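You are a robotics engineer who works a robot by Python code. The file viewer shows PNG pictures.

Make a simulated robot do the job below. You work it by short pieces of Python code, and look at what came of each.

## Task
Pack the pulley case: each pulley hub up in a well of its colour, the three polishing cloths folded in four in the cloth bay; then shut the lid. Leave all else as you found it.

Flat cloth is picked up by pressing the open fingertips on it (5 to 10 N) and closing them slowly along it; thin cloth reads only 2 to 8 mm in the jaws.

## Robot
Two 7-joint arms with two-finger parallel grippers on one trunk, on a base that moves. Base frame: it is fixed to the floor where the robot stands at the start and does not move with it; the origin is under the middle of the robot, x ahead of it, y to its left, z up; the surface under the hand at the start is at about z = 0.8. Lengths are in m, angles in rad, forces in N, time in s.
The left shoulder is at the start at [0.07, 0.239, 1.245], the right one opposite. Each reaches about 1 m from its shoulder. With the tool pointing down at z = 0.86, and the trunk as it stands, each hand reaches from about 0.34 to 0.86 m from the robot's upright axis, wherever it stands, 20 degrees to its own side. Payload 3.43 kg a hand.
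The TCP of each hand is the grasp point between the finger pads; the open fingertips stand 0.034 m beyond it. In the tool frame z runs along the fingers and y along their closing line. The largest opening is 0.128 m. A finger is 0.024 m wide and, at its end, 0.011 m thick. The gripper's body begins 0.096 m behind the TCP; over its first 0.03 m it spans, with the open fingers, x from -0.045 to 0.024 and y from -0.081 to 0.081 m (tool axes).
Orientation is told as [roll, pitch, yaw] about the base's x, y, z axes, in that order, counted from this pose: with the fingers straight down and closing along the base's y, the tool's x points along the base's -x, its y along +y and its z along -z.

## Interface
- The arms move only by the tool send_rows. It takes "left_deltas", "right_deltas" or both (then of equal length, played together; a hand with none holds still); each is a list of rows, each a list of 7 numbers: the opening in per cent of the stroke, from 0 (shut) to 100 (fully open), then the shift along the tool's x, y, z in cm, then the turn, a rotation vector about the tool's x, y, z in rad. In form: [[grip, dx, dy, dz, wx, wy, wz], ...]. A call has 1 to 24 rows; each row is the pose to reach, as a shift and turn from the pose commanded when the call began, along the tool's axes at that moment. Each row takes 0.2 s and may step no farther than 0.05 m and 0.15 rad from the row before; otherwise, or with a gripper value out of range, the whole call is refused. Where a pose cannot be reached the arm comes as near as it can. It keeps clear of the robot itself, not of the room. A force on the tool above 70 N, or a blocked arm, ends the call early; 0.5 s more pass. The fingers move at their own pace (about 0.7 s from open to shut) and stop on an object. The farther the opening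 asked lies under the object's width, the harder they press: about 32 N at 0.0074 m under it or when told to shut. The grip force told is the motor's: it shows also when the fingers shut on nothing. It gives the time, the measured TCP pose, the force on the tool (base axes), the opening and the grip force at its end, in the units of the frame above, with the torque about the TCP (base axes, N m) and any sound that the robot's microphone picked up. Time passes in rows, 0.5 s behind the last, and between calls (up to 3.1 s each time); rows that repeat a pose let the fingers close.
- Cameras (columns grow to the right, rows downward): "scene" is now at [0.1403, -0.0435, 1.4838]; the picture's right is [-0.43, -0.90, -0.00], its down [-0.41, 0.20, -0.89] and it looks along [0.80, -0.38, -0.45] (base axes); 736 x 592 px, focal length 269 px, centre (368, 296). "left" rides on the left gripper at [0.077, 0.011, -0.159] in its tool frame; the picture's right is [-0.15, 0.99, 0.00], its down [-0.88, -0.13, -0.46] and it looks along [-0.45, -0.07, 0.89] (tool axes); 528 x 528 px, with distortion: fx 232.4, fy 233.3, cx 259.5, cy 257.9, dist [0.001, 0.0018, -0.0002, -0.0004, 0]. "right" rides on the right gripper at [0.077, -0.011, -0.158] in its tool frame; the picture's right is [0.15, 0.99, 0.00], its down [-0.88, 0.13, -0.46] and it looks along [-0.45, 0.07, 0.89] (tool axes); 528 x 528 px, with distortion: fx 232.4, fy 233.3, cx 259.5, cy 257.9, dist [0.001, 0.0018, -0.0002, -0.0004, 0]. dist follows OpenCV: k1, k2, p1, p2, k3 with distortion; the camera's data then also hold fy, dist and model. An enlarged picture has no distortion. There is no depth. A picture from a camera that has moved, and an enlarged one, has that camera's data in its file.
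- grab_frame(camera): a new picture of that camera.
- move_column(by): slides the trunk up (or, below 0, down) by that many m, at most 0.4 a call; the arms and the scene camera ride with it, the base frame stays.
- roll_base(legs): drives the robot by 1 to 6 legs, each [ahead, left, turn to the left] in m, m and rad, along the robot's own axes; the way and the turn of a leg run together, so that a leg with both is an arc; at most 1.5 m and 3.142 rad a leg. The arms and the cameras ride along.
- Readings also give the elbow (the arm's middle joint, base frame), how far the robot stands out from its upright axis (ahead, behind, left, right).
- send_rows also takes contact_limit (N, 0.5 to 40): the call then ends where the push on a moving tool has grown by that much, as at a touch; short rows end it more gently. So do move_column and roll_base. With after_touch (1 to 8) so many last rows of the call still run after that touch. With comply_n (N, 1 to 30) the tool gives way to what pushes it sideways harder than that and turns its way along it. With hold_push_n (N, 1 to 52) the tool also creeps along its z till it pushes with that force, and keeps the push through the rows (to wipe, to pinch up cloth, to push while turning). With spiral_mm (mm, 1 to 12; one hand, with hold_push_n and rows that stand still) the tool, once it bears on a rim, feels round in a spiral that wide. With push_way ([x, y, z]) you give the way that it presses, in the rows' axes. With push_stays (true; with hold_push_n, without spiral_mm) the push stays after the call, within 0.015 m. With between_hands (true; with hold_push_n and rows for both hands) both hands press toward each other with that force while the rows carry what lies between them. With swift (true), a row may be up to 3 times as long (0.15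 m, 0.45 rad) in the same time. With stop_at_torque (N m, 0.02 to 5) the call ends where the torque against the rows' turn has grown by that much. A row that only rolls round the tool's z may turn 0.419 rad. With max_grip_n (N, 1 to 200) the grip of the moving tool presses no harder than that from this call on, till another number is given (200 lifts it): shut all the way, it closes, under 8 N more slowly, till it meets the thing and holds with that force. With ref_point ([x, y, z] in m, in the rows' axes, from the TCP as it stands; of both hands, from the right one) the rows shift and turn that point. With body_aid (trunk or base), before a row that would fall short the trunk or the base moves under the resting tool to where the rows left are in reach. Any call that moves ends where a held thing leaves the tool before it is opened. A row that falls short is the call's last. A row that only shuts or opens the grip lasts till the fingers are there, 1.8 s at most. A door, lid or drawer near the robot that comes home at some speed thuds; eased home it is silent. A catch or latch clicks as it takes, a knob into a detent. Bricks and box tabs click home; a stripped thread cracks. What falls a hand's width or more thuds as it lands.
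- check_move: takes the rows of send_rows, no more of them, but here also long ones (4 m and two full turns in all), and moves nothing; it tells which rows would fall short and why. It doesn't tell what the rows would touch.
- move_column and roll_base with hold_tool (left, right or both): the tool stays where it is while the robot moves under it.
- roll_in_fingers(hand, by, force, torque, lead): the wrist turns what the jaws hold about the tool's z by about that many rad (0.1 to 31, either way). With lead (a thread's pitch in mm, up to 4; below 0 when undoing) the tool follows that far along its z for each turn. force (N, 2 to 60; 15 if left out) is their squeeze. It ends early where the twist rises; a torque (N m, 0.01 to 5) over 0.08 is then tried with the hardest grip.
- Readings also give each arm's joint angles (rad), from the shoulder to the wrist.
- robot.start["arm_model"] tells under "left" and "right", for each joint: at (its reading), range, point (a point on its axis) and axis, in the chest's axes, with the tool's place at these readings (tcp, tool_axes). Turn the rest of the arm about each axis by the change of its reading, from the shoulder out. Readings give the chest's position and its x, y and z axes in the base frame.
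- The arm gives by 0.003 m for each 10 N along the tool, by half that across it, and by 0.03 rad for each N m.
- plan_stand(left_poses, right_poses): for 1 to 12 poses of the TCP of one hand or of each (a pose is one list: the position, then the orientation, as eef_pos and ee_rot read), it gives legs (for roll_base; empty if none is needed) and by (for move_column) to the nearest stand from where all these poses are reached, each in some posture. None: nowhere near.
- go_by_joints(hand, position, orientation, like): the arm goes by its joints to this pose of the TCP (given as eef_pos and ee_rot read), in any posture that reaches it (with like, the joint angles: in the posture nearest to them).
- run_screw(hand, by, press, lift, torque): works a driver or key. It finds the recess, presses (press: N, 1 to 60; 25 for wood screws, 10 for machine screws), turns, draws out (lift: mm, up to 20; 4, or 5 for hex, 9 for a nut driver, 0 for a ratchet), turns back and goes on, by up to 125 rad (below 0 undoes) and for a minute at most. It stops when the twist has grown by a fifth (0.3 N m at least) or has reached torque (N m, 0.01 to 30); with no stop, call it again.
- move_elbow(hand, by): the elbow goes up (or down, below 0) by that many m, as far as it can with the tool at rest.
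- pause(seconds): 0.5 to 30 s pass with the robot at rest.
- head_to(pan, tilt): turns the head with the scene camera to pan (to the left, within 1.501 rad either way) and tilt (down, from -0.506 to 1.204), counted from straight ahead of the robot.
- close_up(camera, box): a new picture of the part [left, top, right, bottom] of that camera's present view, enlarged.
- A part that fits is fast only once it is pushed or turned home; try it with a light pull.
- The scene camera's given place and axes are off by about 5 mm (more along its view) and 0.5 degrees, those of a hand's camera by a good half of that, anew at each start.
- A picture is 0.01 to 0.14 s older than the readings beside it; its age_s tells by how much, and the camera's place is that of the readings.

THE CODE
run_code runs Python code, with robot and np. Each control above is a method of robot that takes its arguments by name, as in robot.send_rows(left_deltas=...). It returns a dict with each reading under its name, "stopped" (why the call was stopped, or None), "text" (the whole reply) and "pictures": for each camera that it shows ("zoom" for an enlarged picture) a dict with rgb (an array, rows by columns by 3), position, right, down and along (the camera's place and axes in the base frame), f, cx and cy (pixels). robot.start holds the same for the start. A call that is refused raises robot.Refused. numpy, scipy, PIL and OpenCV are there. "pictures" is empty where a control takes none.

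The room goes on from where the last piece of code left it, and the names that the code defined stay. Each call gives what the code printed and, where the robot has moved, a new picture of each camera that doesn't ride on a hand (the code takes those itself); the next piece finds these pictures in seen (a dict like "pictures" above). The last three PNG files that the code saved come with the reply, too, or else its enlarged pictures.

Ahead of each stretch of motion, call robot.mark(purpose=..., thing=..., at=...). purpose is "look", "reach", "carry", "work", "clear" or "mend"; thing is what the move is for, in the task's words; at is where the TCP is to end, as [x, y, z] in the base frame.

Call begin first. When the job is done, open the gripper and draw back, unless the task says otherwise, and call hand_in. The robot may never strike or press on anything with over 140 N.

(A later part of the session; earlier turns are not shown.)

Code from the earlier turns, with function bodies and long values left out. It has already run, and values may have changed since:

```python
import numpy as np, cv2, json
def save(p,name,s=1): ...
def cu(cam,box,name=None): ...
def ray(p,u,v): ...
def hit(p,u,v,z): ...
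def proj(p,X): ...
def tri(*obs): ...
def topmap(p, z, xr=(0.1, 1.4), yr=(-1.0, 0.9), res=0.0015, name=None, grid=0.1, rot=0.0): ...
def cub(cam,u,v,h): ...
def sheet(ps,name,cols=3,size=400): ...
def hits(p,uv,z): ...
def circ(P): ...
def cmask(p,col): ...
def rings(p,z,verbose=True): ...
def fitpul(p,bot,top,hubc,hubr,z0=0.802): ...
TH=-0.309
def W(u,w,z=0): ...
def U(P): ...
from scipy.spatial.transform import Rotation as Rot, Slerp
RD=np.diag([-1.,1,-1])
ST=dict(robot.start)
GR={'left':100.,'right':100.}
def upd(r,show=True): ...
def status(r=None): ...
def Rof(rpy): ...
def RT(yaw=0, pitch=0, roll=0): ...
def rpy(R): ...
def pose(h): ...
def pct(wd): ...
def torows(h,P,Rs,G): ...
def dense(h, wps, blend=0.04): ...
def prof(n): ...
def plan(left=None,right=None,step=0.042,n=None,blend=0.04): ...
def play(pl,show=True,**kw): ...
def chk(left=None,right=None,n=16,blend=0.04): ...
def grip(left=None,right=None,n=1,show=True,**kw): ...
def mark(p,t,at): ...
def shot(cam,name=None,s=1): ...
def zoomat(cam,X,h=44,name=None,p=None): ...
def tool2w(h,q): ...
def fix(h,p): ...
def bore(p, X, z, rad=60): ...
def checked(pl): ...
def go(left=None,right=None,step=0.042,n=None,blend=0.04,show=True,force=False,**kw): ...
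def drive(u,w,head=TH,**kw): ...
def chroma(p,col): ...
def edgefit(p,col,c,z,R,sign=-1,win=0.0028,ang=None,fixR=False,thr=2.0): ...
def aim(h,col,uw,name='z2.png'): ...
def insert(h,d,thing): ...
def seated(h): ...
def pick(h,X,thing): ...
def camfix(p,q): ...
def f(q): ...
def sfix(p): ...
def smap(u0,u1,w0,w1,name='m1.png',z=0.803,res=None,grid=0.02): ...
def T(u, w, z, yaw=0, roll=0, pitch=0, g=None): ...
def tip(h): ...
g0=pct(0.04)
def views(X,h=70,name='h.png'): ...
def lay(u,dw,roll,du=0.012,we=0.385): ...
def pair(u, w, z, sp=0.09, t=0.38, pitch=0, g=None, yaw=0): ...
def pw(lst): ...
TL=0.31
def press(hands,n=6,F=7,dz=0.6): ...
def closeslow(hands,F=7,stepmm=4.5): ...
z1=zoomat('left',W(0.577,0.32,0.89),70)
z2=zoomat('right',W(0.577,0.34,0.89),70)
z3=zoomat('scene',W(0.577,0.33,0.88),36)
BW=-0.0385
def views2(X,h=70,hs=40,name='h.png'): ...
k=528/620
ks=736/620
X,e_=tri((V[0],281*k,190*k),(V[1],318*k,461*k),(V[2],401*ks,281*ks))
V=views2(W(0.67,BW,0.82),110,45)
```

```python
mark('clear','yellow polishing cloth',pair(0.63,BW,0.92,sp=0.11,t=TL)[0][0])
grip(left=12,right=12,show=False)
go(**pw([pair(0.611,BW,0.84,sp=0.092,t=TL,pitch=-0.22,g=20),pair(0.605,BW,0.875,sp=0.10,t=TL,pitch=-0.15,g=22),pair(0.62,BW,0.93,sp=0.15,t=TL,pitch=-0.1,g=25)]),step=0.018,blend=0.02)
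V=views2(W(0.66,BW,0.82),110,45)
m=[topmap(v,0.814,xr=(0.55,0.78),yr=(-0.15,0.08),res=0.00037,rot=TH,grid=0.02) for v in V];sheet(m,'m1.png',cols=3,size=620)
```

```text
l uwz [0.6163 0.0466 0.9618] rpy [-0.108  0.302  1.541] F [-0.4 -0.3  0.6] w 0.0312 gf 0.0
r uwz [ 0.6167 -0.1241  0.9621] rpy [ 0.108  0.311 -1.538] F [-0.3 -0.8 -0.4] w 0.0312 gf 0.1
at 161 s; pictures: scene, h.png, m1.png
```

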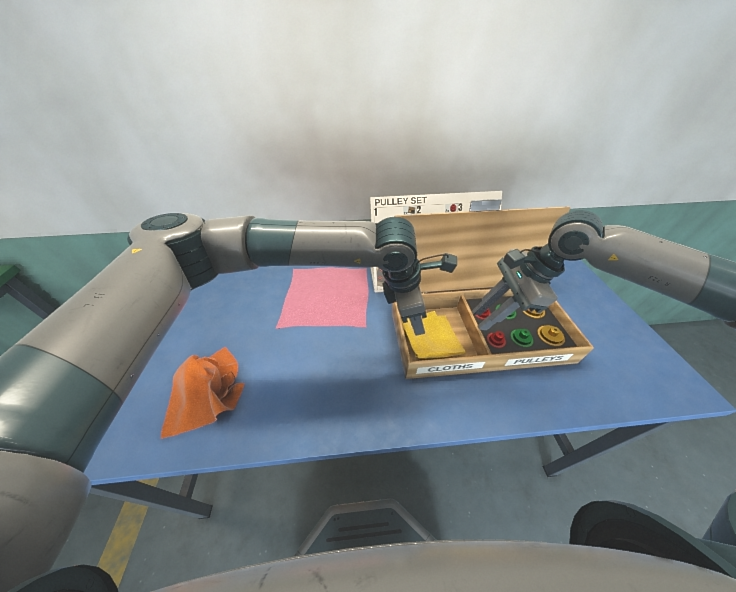

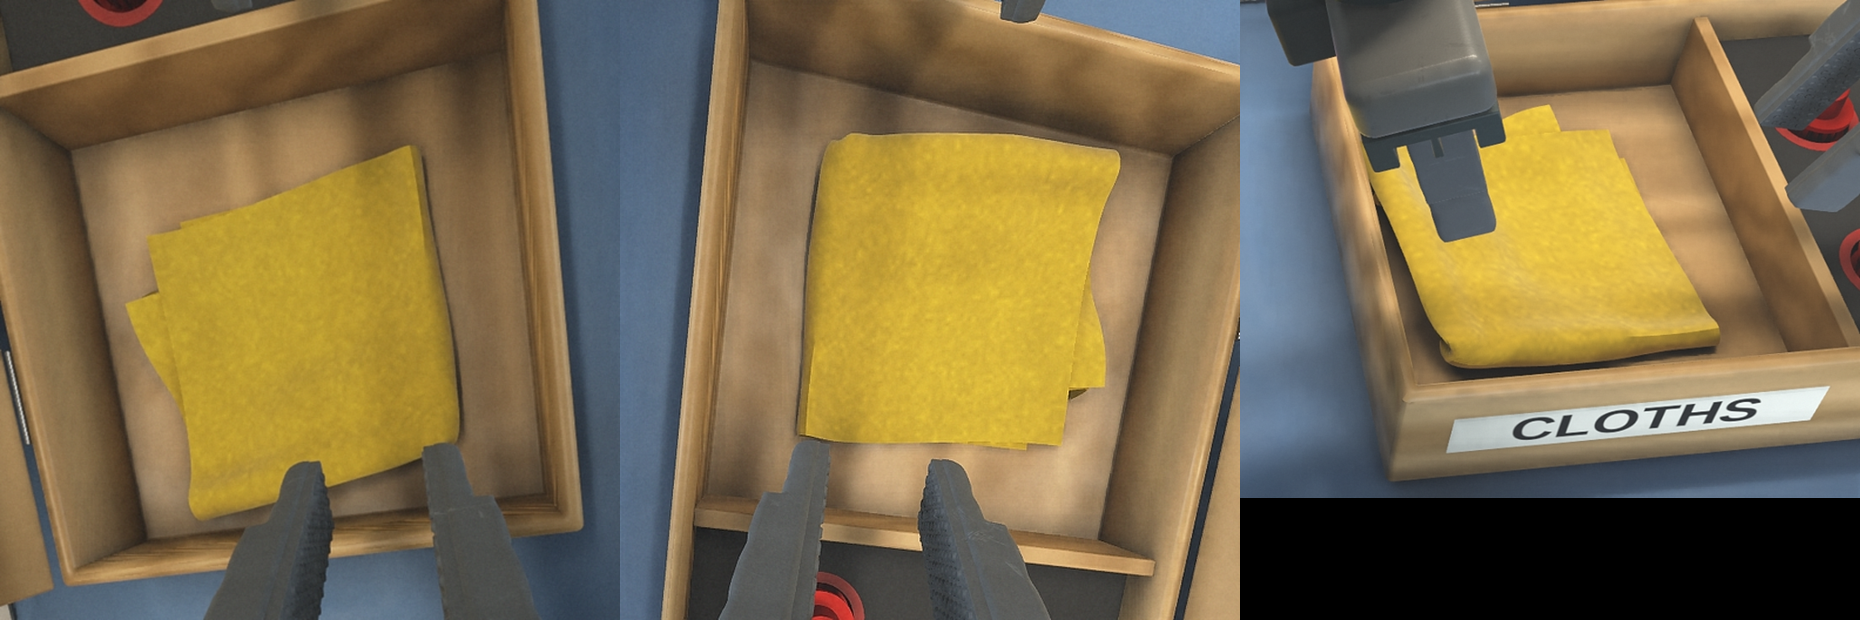

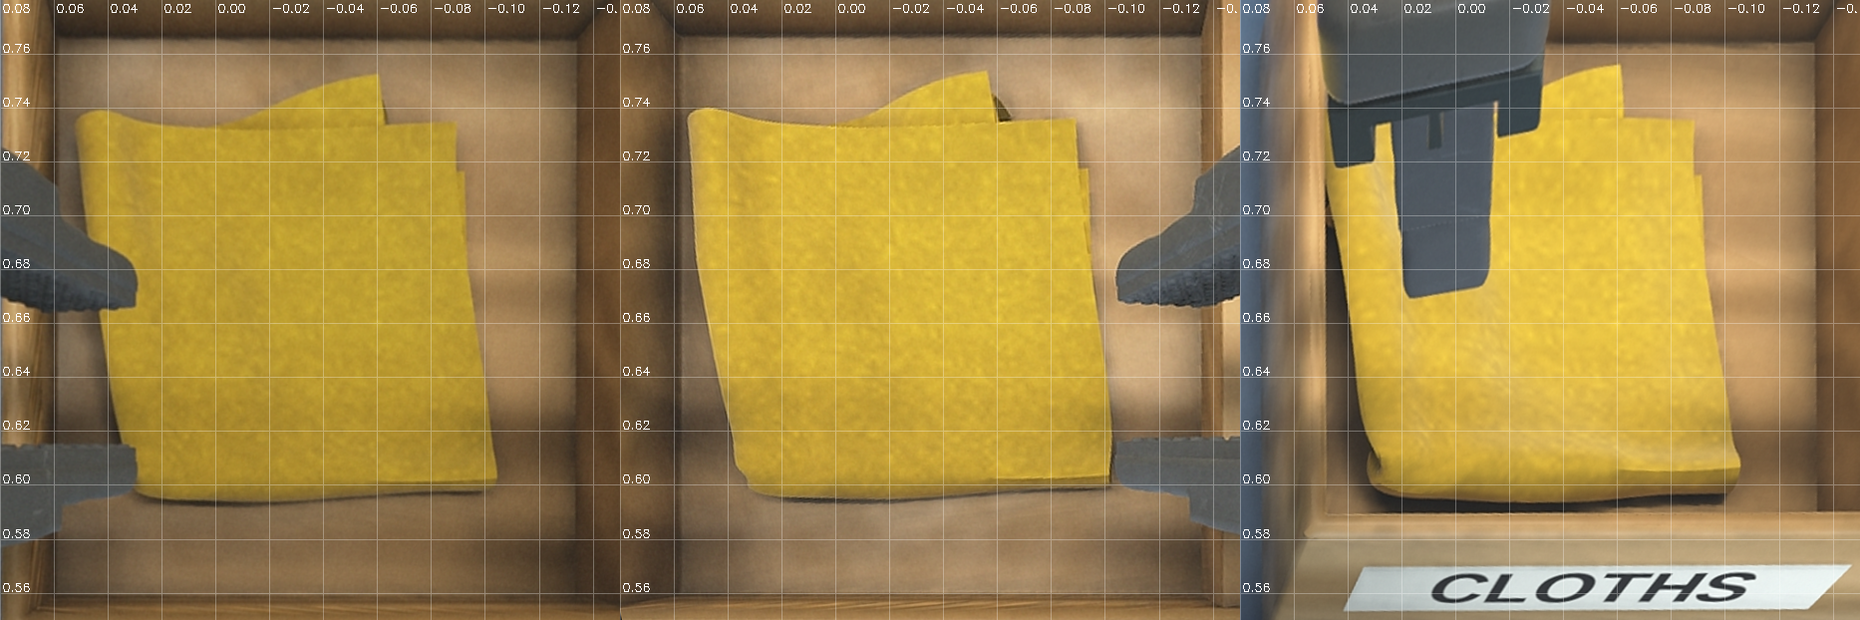

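```python
z1=zoomat('left',W(0.73,-0.07,0.814),44);z2=zoomat('right',W(0.73,-0.07,0.814),44);z3=zoomat('scene',W(0.66,-0.04,0.814),30)
sheet([z1,z2,z3],'h.png',cols=3,size=620)
ZP0=smap(0.69,1.05,0.09,0.45)
```

```text
at 161 s; pictures: h.png, m1.png
```

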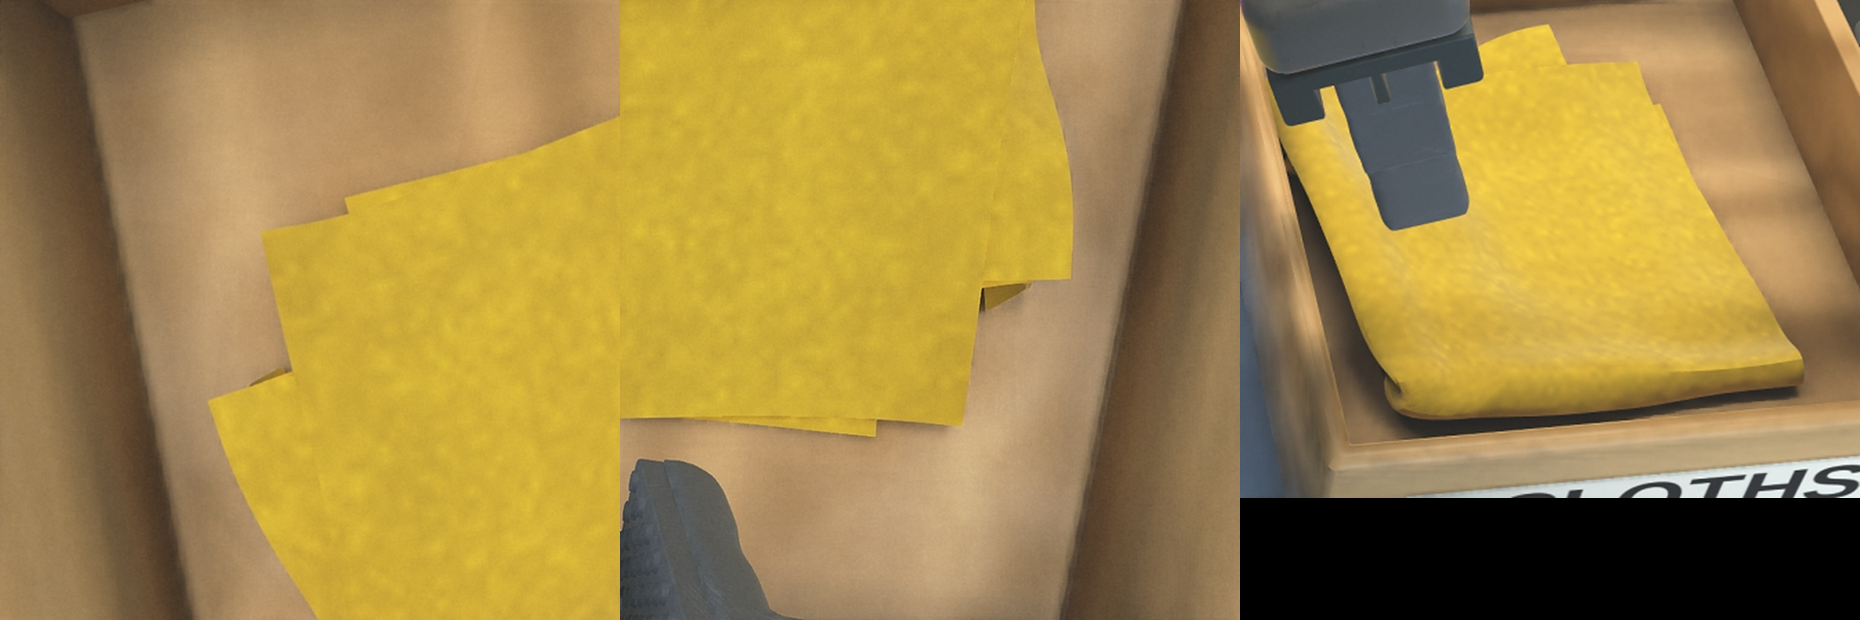

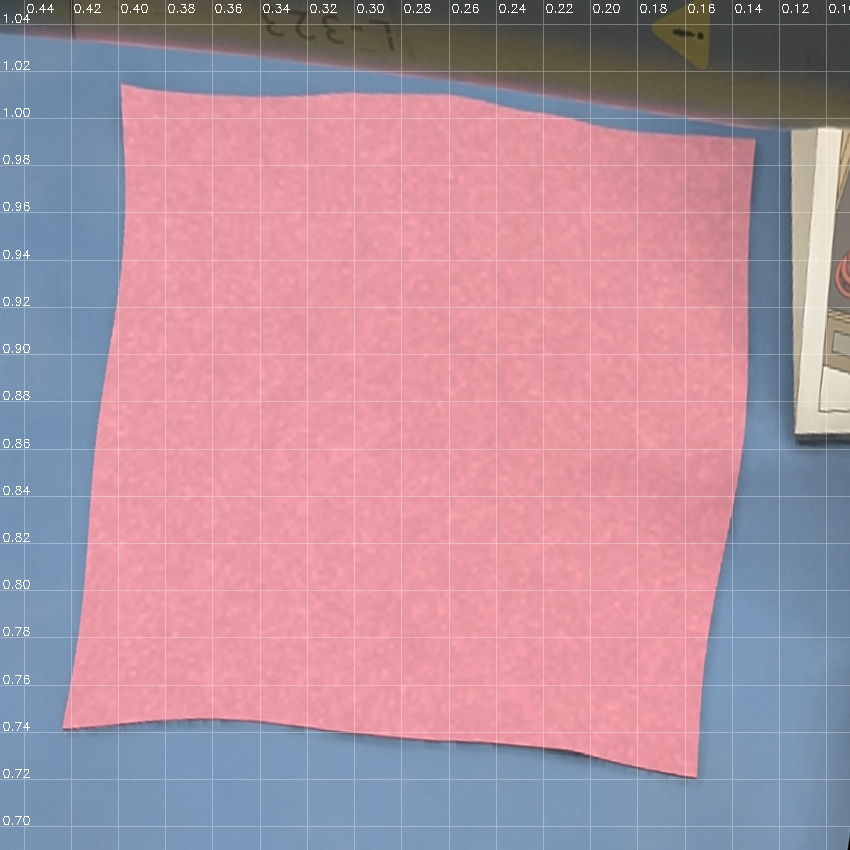

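```python
YW=-0.092;db=np.array([0.125,0.035])
wl=[T(0.64,0.16,0.96,1.2,roll=-0.2,g=g0),T(0.74,0.36,0.95,0.4,g=g0),T(0.983-db[0],0.275-db[1],0.90,YW,g=g0)]
wr=[T(0.58,-0.08,0.96,-1.2,roll=0.2,g=g0),T(0.58,0.12,0.95,-0.5,g=g0),T(0.765-db[0],0.287-db[1],0.90,YW,g=g0)]
pl=plan(left=wl+[T(0.983-db[0],0.267-db[1],0.80,YW,g=g0)],right=wr+[T(0.765-db[0],0.287-db[1],0.80,YW,g=g0)],blend=0.06);print(checked(pl))
def mind(pl):
    def pts(P,R): return P+np.array([[0,0,.034],[0,0,0],[0,0,-.05],[0,.06,-.11],[0,-.06,-.11],[0,0,-.11],[-.02,0,-.14],[.08,0,-.168],[0,0,-.18],[0,0,-.24]])@R.T
    rad=np.array([.02,.025,.03,.04,.04,.04,.045,.022,.045,.06])
    o=[]
    for i in range(len(pl['left'][0])):
        A=pts(pl['left'][0][i],pl['left'][1][i]);B=pts(pl['right'][0][i],pl['right'][1][i])
        o.append((np.linalg.norm(A[:,None]-B[None],axis=2)-rad[:,None]-rad[None]).min())
    return np.round(o,3)
print(mind(pl))
```

```text
every row is in reach
[0.081 0.092 0.112 0.13  0.141 0.147 0.138 0.128 0.121 0.114 0.096 0.075
 0.056 0.053 0.05  0.055 0.056 0.055 0.055]
at 161 s; pictures: scene
```

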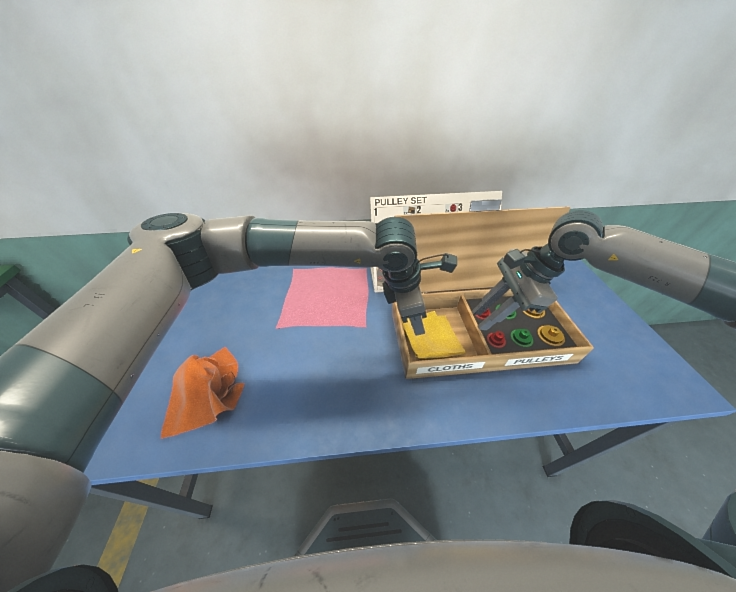

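```python
mark('reach','pink polishing cloth',W(0.983,0.267,0.835))
go(left=wl,right=wr,blend=0.06)
print(U(ST['right_elbow']),U(ST['left_elbow']))
drive(0.1+db[0],0.204+db[1])
go(left=[T(0.983,0.267,0.86,YW,g=g0),T(0.983,0.267,0.810,YW,g=g0)],right=[T(0.765,0.287,0.86,YW,g=g0),T(0.765,0.287,0.810,YW,g=g0)],step=0.03)
print(U(ST['right_elbow']),U(ST['left_elbow']),ST['left_joint angles'])
V=views(W(0.87,0.28,0.8),60)
m=[topmap(v,0.802,xr=(0.69,1.05),yr=(0.09,0.45),res=0.00058,rot=TH,grid=0.02) for v in V];sheet(m,'m1.png',cols=3,size=620)
```

```text
l uwz [0.8589 0.2401 0.9336] rpy [-0.005  0.    -0.094] F [-0.3  0.6  0.3] w 0.0391 gf 0.0
r uwz [0.6398 0.252  0.9324] rpy [ 0.     0.004 -0.092] F [-0.6 -0.8 -0.3] w 0.0384 gf 0.1
[ 0.5891 -0.0828  1.158 ] [0.5966 0.4592 1.207 ]
l uwz [0.9836 0.2757 0.9325] rpy [-0.005  0.002 -0.094] F [-0.3  0.3  0.5] w 0.0391 gf 0.0
r uwz [0.7642 0.2874 0.9316] rpy [ 0.     0.005 -0.092] F [-0.4 -0.4  0.4] w 0.0384 gf 0.1
base [0.2224 0.2377 0.    ] 0.0020000000000000018 chest [0.2301 0.2393 1.238 ]
l uwz [0.9821 0.2661 0.8451] rpy [-0.005  0.    -0.096] F [0.  0.3 0.3] w 0.0391 gf 0.1
r uwz [0.7645 0.2871 0.8442] rpy [-0.002 -0.004 -0.094] F [ 0.7 -0.1 -0.3] w 0.0384 gf 0.0
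[ 0.7009 -0.045   1.109 ] [0.7134 0.4681 1.156 ] [1.384, 0.049, -1.667, 0.787, -1.63, 1.36, -2.485]
at 170 s; pictures: scene, h.png, m1.png
```

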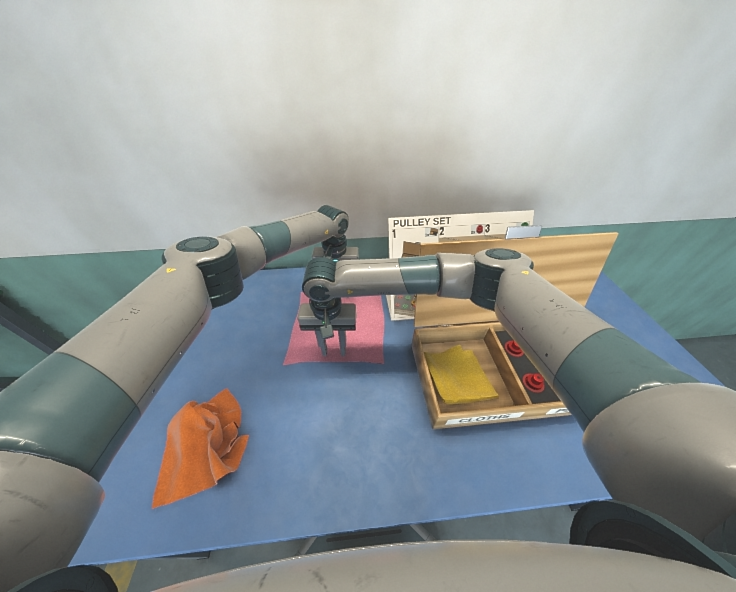

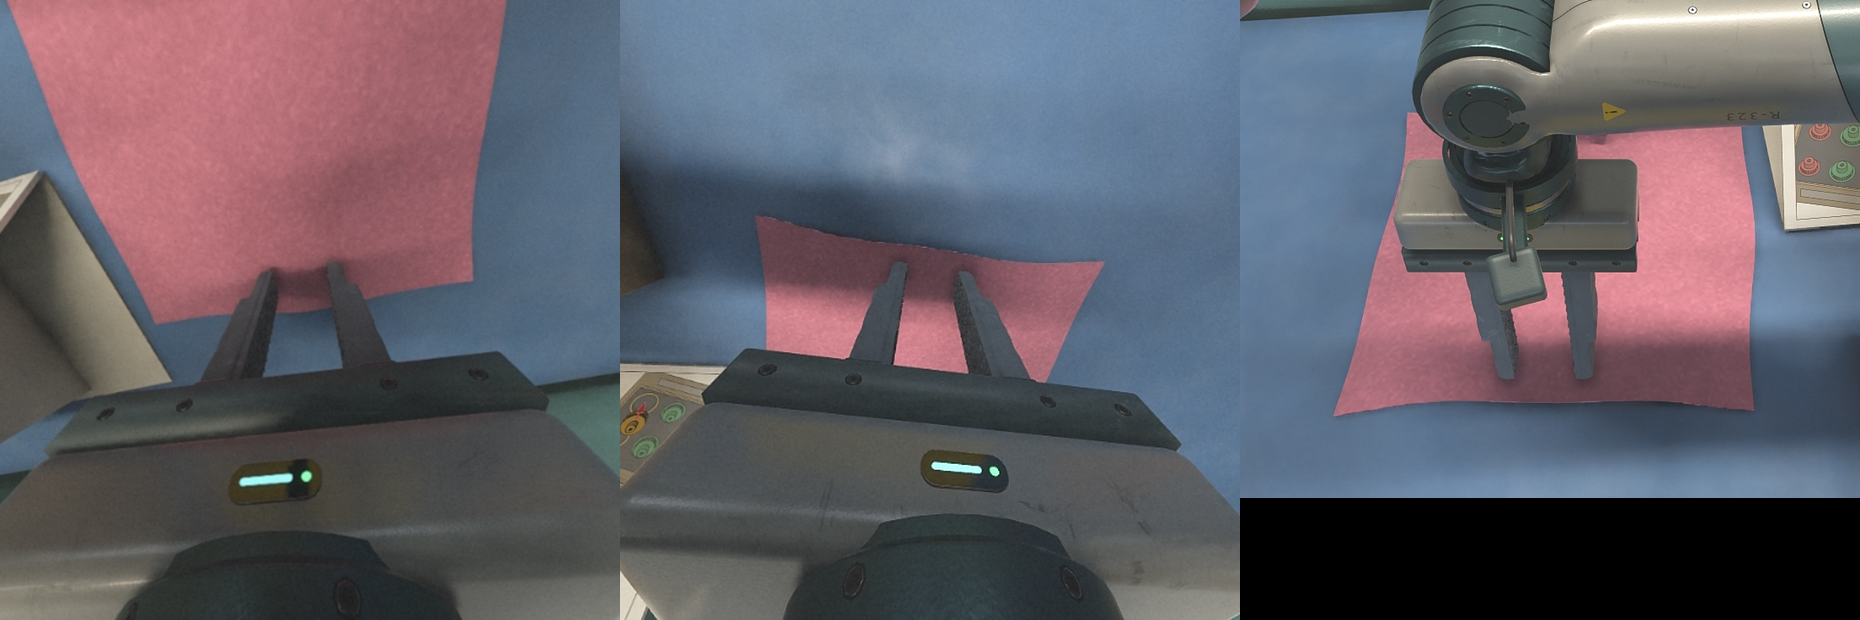

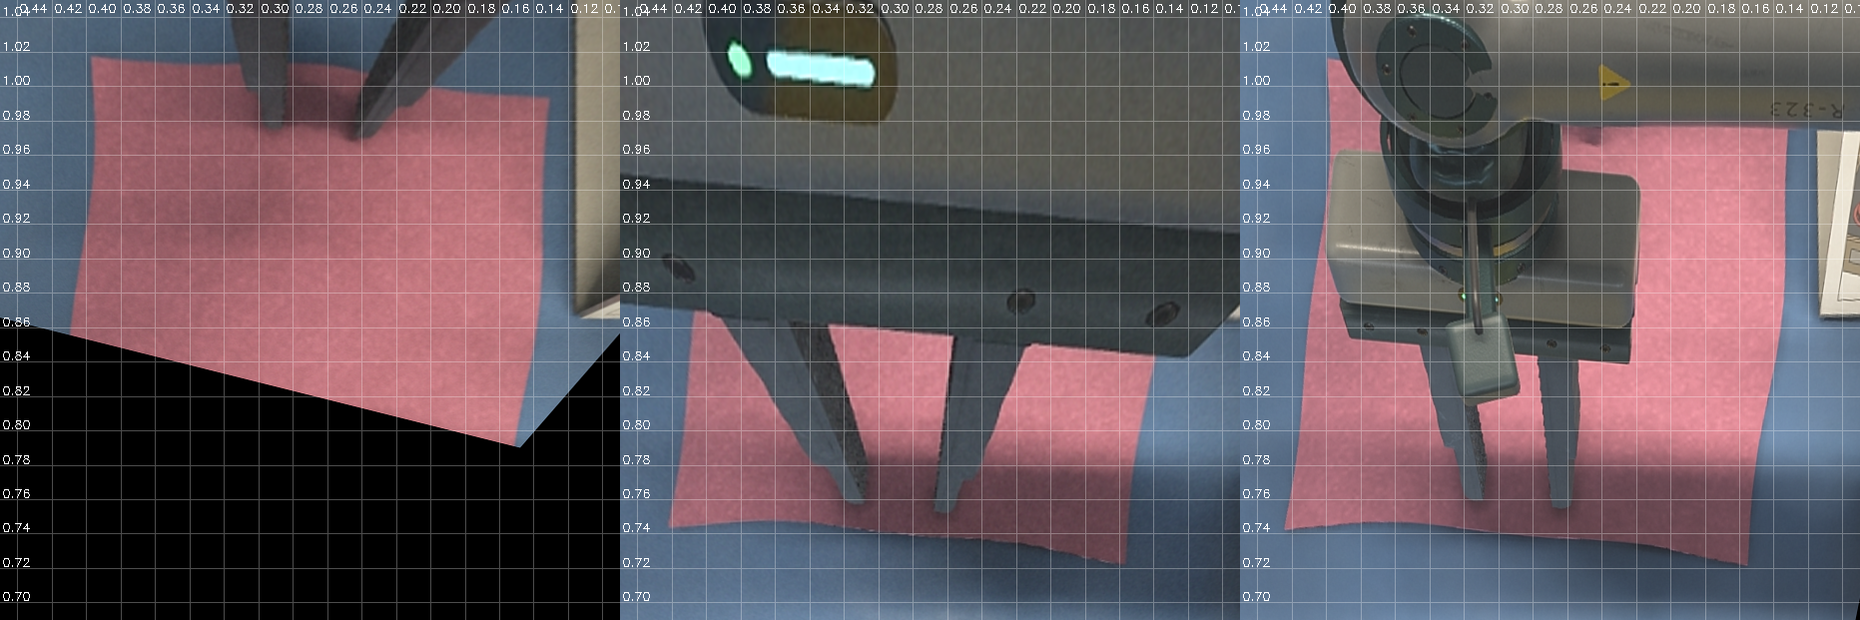

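```python
def pinch(hands,F=7):
    for k in range(3):
        r=press(hands,n=6 if k==0 else 3,F=F,dz=0.6 if k==0 else 0)
        if all(F-2.5<ST[h+'_ft_force'][2]<F+5 for h in hands): break
    else: raise RuntimeError('no push')
    return closeslow(hands,F=F)
def line(u,w,z,sp,yaw=0,roll=0,g=0):
    # left hand far, right hand near, both closing across the line
    out=[]
    for s in(1,-1):
        R=Rot.from_euler('z',TH+yaw).as_matrix()@Rot.from_euler('x',roll).as_matrix()@RD
        out.append((W(u+s*sp/2*np.cos(yaw),w+s*sp/2*np.sin(yaw),z)-0.034*R[:,2],R,g))
    return out
mark('work','pink polishing cloth',W(0.983,0.267,0.835))
pinch(['left','right'])
assert all(ST[h+'_width']>0.0015 for h in('left','right'))
tl,tr=tip('left'),tip('right');c=(tl+tr)/2;sp=np.linalg.norm((tl-tr)[:2]);yw=np.arctan2(tl[1]-tr[1],tl[0]-tr[0]);print(c,sp,yw)
path=[line(c[0],c[1],0.89,sp,yw),line(c[0]-0.02,c[1]-0.005,0.945,sp,yw),line(0.71,0.235,0.945,sp,0)]
path2=[line(0.71,0.272,0.897,sp,0,-0.12),line(0.71,0.39,0.811,sp,0,-0.4)]
print(checked(plan(**pw(path+path2),step=0.02)))
mark('work','pink polishing cloth',path2[-1][0][0])
go(**pw(path),step=0.022,blend=0.03)
V=views(W(0.71,0.24,0.87),70)
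```

```text
> left_mean force: [-0.59, 0.52, 7.48]
  > right_mean force: [0.65, -0.78, 8.26]
l uwz [0.9818 0.2657 0.8351] rpy [ 0.    -0.005 -0.092] F [-0.8  0.6  8.3] w 0.0391 gf 0.0
r uwz [0.7645 0.2872 0.8356] rpy [ 0.    -0.004 -0.094] F [ 0.2 -0.6  8.3] w 0.0384 gf 0.0
[array([0.982 , 0.2656, 0.8011]), array([0.7646, 0.2872, 0.8016])]
  > left_mean force: [-0.2, 0.37, 6.87]
  > right_mean force: [0.36, -0.85, 6.86]
l uwz [0.9819 0.2653 0.8351] rpy [ 0.    -0.003 -0.089] F [-0.1  0.1  7.1] w 0.0023 gf 32.6
r uwz [0.7644 0.2871 0.8356] rpy [ 0.     0.    -0.096] F [ 0.7 -0.7  6.7] w 0.0023 gf 32.2
[array([0.982 , 0.2653, 0.8011]), array([0.7644, 0.2871, 0.8016])]
[0.8732 0.2762 0.8014] 0.2187157400425885 -0.09979087017656918
every row is in reach
l uwz [0.8189 0.2359 0.9763] rpy [ 0.003  0.007 -0.005] F [ 0.1  0.1 -0.3] w 0.0023 gf 31.7
r uwz [0.6006 0.2342 0.9759] rpy [-0.005  0.002  0.004] F [ 0.5 -0.9  0.5] w 0.0023 gf 32.3
at 180 s; pictures: scene, h.png
```

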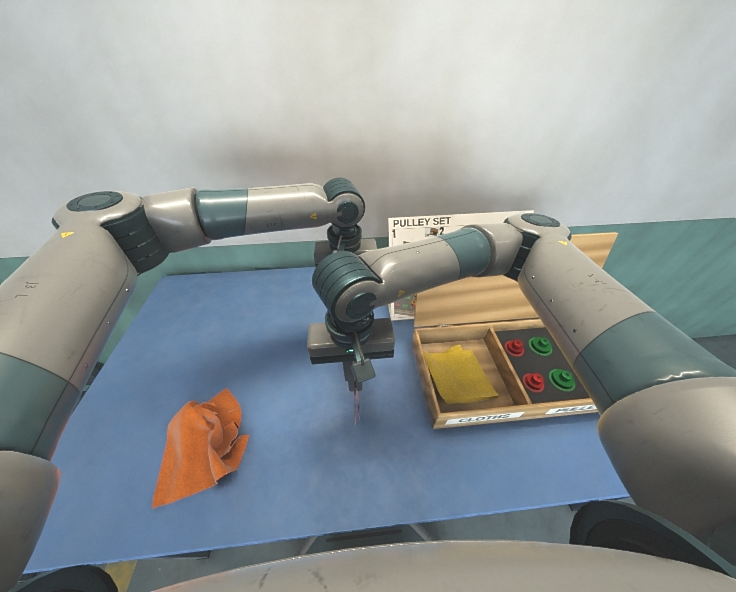

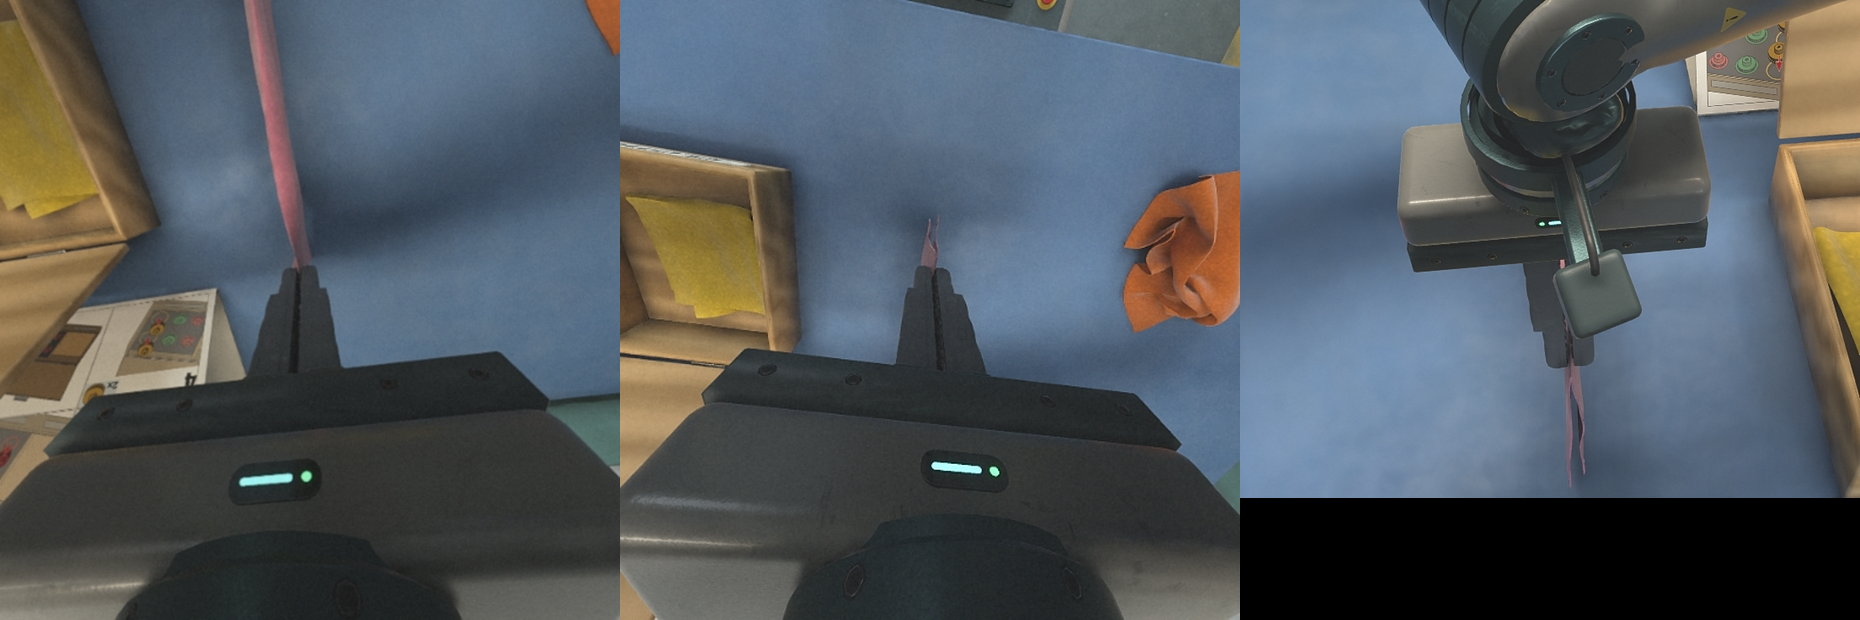

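```python
def pair(u,w,z,sp=0.09,t=(0.58,0.03),pitch=0,g=None,yaw=0):
    out=[]
    for s,tt in zip((1,-1),t):
        R=Rot.from_euler('z',TH+yaw).as_matrix()@Rot.from_euler('xy',[-s*tt,pitch]).as_matrix()@Rot.from_euler('z',s*np.pi/2).as_matrix()@RD
        X=W(u-s*sp/2*np.sin(yaw),w+s*sp/2*np.cos(yaw),z+0.012*np.sin(tt))
        out.append((X-0.034*R[:,2],R,g))
    return out
g2=pct(0.06)
def release_turn(uc,we,sp,thing,yaw=0):
    a=line(uc,we+0.007,0.822,sp,yaw,-0.4,22);b=line(uc,we+0.028,0.87,sp,yaw,-0.33,25)
    pe=pair(uc,we-0.055,0.89,sp=0.19,g=g2)
    wl=[a[0],b[0],T(uc+0.08,we+0.075,0.915,0.6,roll=-0.42,g=g2),pe[0]]
    wr=[a[1],b[1],T(uc-0.09,we-0.10,0.925,-0.5,roll=0.0,g=g2),pe[1]]
    mark('clear',thing,b[0][0])
    grip(left=10,right=10,show=False)
    go(left=wl[:2],right=wr[:2],step=0.017,show=False)
    mark('reach',thing,pair(uc,we-0.055,0.802)[0][0])
    print(mind(plan(left=wl[2:],right=wr[2:])))
    go(left=wl[2:],right=wr[2:])
go(**pw(path2),step=0.018)
print(tip('left'),tip('right'))
release_turn(0.71,0.39,sp,'pink polishing cloth')
V=views(W(0.71,0.33,0.8),60)
m=[topmap(v,0.805,xr=(0.54,0.88),yr=(0.17,0.51),res=0.00055,rot=TH,grid=0.02) for v in V];sheet(m,'m1.png',cols=3,size=620)
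```

```text
l uwz [0.8202 0.4029 0.8413] rpy [-0.403 -0.009  0.   ] F [-1.1 -0.1  1.8] w 0.0023 gf 31.8
r uwz [0.6011 0.4039 0.8425] rpy [-0.394 -0.003 -0.002] F [1.1 0.1 0.4] w 0.0023 gf 31.6
[0.8205 0.3896 0.81  ] [0.6012 0.3909 0.8111]
[0.054 0.055 0.069 0.073 0.091 0.115 0.123 0.124 0.128 0.134 0.127 0.118
 0.114 0.113 0.115 0.117]
l uwz [0.71   0.4491 0.9255] rpy [-0.002  0.572  1.571] F [ 0.  -0.2  2.4] w 0.0612 gf 0.0
r uwz [0.7109 0.2393 0.9235] rpy [-0.004  0.028 -1.565] F [ 0.1 -0.1  0.7] w 0.0593 gf 0.1
at 190 s; pictures: scene, h.png, m1.png
```

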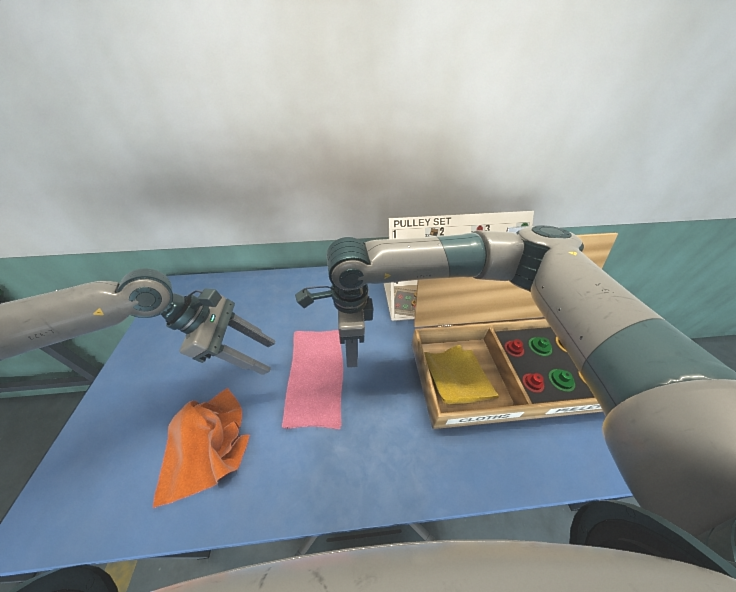

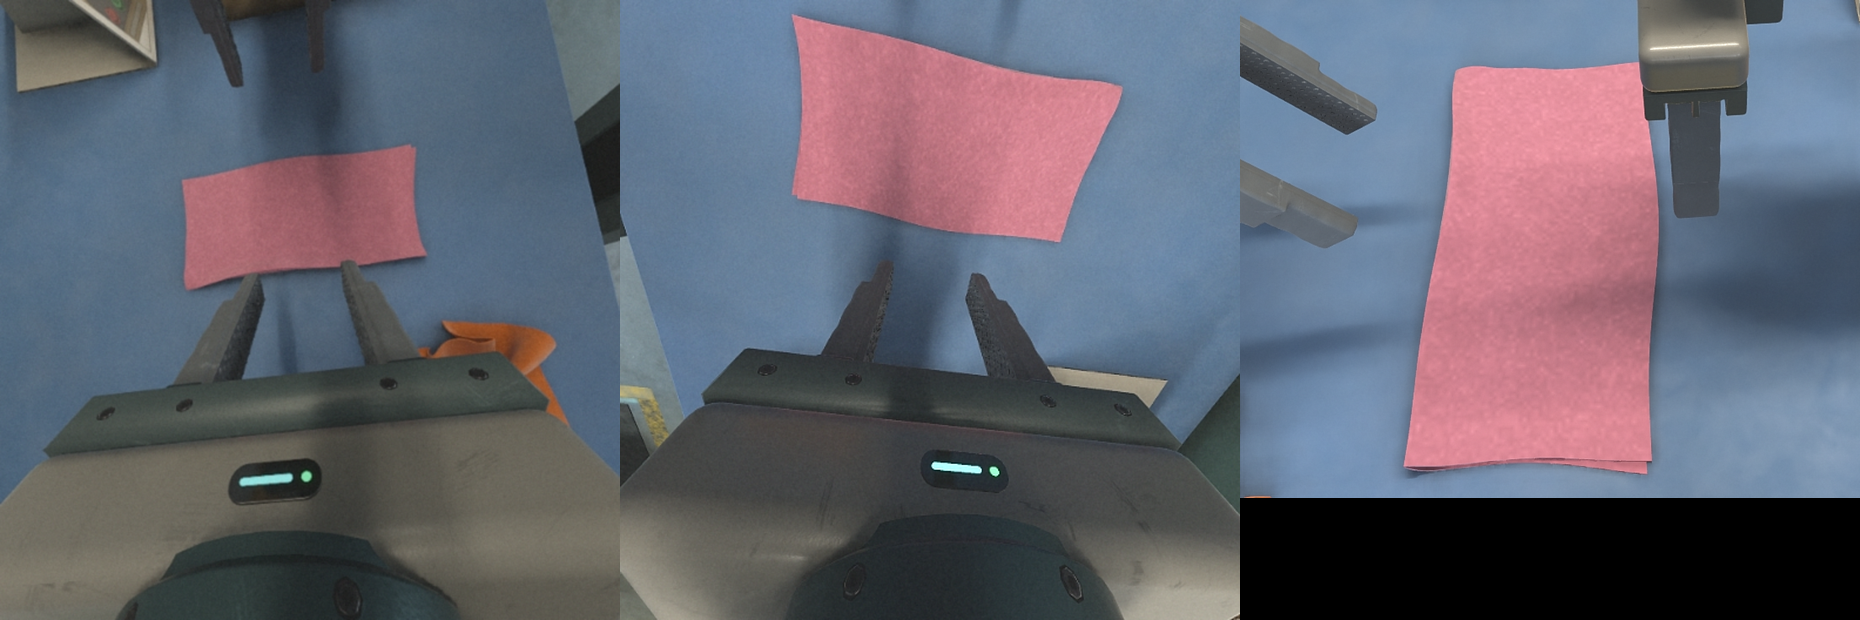

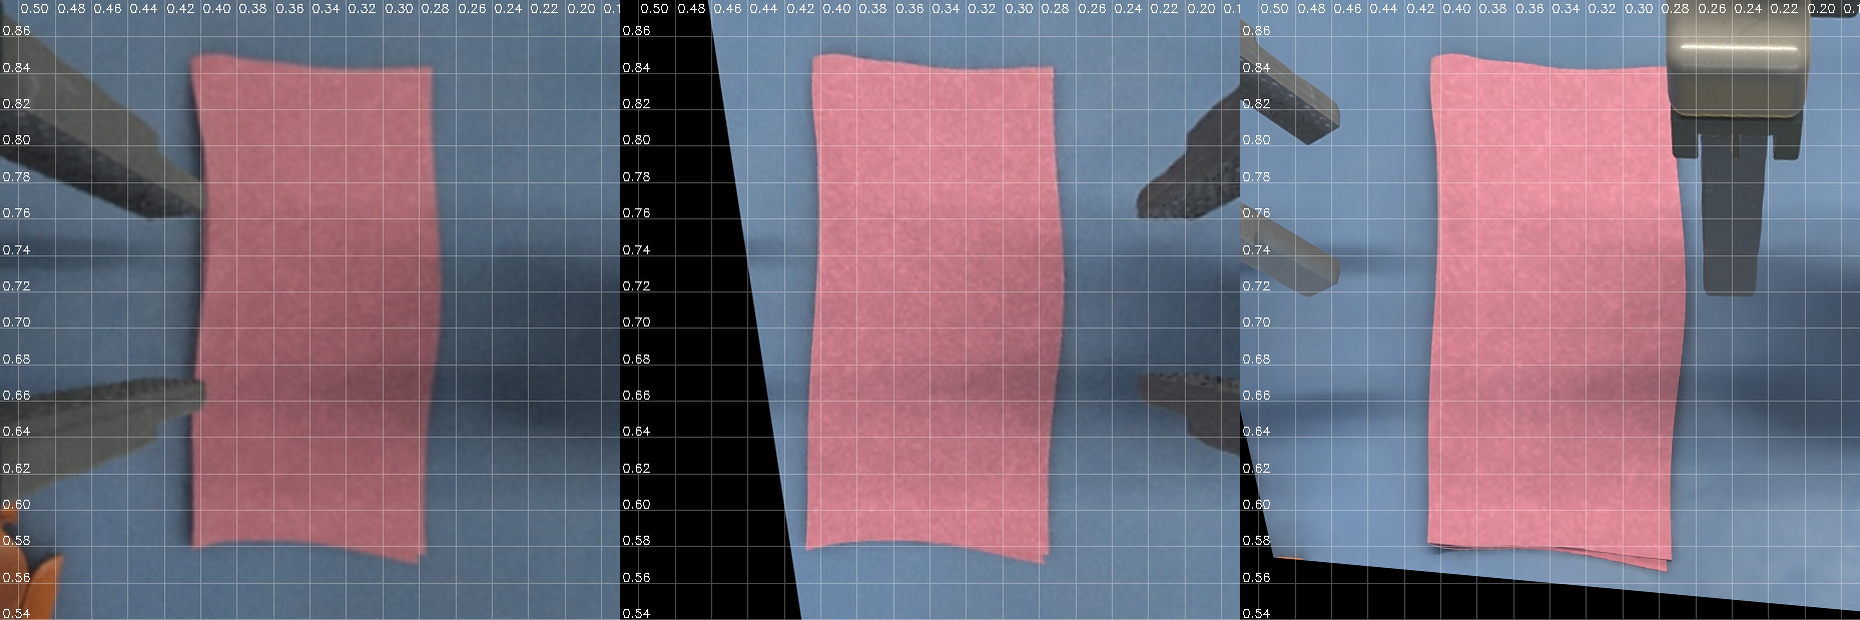

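```python
def pway(hands):
    w=sum(pose(h)[1].T@np.array([0,0,-1.]) for h in hands);return [float(x) for x in w/np.linalg.norm(w)]
def press(hands,n=6,F=7,dz=0.6):
    a={h+'_deltas':[[GR[h]]+list(pose(h)[1].T@np.array([0,0,-1.])*dz*min(1,(i+1)/2))+[0,0,0] for i in range(n)] for h in hands}
    r=upd(robot.send_rows(**a,hold_push_n=F,push_way=pway(hands)));print([tip(h) for h in hands]);return r
def closeslow(hands,F=7,stepmm=4.5):
    a={}
    n=min(21,int(np.ceil(max(GR[h] for h in hands)*1.28/stepmm)))
    for h in hands:
        a[h+'_deltas']=[[GR[h]*max(0,1-(i+1)/n),0,0,0,0,0,0] for i in range(n+1)];GR[h]=0
    r=upd(robot.send_rows(**a,hold_push_n=F,max_grip_n=200,push_way=pway(hands)));print([tip(h) for h in hands]);return r
pp=[pair(0.717,0.333,0.85,yaw=-0.035,g=g2),pair(0.717,0.333,0.8085,yaw=-0.035,g=g2)]
print(mind(plan(**pw(pp),step=0.025,blend=0.025)))
mark('reach','pink polishing cloth',pp[-1][0][0])
go(**pw(pp),step=0.025,blend=0.025)
mark('work','pink polishing cloth',pp[-1][0][0])
pinch(['left','right'],F=9)
V=views2(W(0.717,0.333,0.81),130,45)
```

```text
[0.106 0.085 0.052 0.026 0.018 0.018 0.018]
l uwz [0.7189 0.3955 0.8431] rpy [0.005 0.581 1.539] F [-0.3 -0.1  2.6] w 0.0612 gf 0.0
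r uwz [0.7154 0.2874 0.8428] rpy [ 0.002  0.033 -1.604] F [-0.1 -0.1  0.3] w 0.0593 gf 0.1
  > left_mean force: [-0.82, 0.46, 6.78]
  > right_mean force: [-0.09, 0.16, 12.12]
l uwz [0.7191 0.395  0.8365] rpy [0.    0.588 1.536] F [-0.6  0.8  9.8] w 0.0578 gf 0.3
r uwz [0.7151 0.2864 0.8367] rpy [ 0.002  0.031 -1.604] F [ 0.2 -0.3  9.8] w 0.0593 gf 0.0
[array([0.7185, 0.3762, 0.8082]), array([0.7152, 0.2875, 0.8027])]
  > left_mean force: [-0.36, -0.21, 9.28]
  > right_mean force: [0.27, -0.36, 9.39]
l uwz [0.7194 0.3938 0.8365] rpy [0.002 0.588 1.538] F [-1.4 -1.4 10.5] w 0.0034 gf 32.2
r uwz [0.7154 0.2866 0.8368] rpy [ 0.002  0.035 -1.604] F [2.  0.8 8.3] w 0.0095 gf 31.9
[array([0.7187, 0.375 , 0.8082]), array([0.7155, 0.2878, 0.8028])]
at 200 s; pictures: scene, h.png
```

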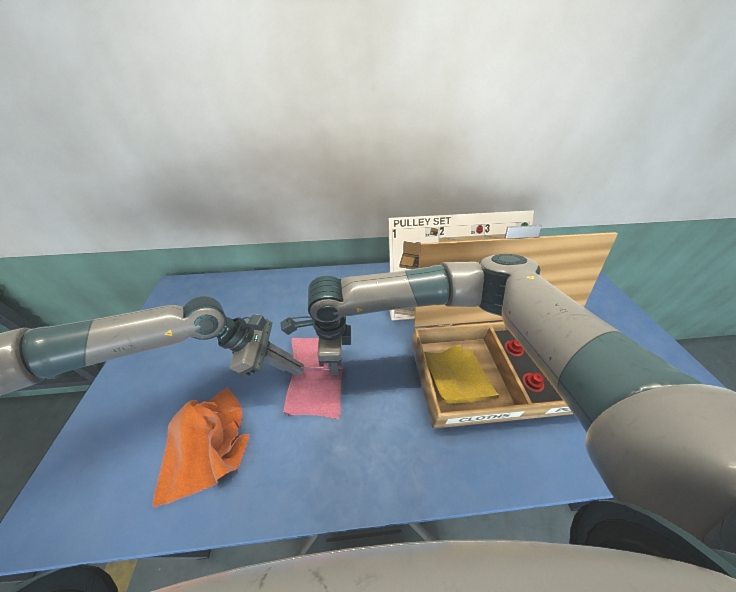

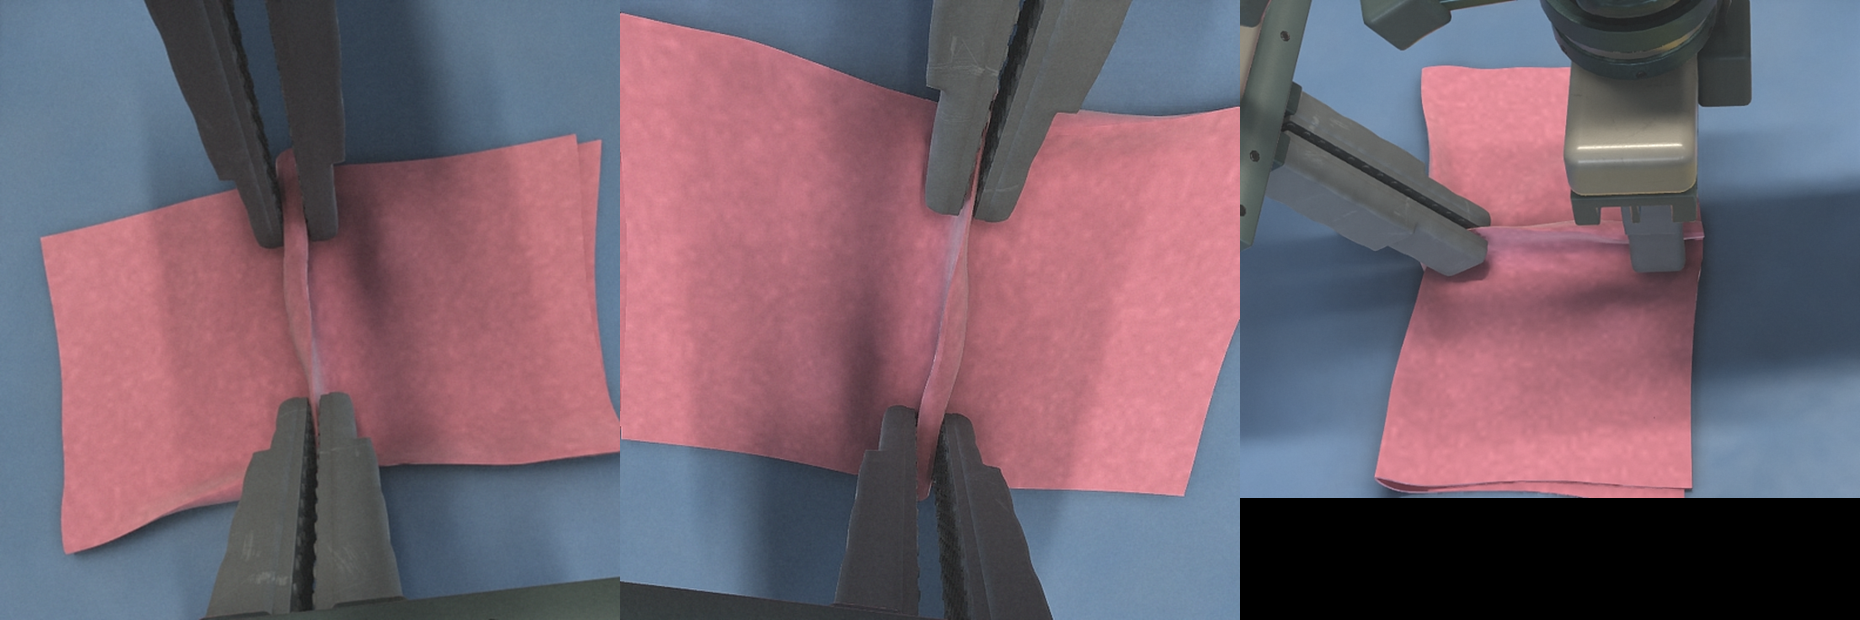

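```python
z1=zoomat('left',W(0.716,0.29,0.815),44);z2=zoomat('right',W(0.716,0.29,0.815),44);z3=zoomat('scene',W(0.716,0.30,0.815),18)
sheet([z1,z2,z3],'h.png',cols=3,size=620)
BW2=-0.048
def pr(u,w,z,pitch=0): return pair(u,w,z,sp=0.0875,pitch=pitch,g=0)
full=[pr(0.717,0.331,0.95),pr(0.70,0.28,1.01),pr(0.70,BW2,1.01,-0.2),pr(0.738,BW2,0.98,-0.25),pr(0.738,BW2,0.937,-0.25),pr(0.62,BW2,0.835,-0.25)]
print(checked(plan(**pw(full),n=24)))
```

```text
every row is in reach
at 200 s; pictures: scene, h.png
```

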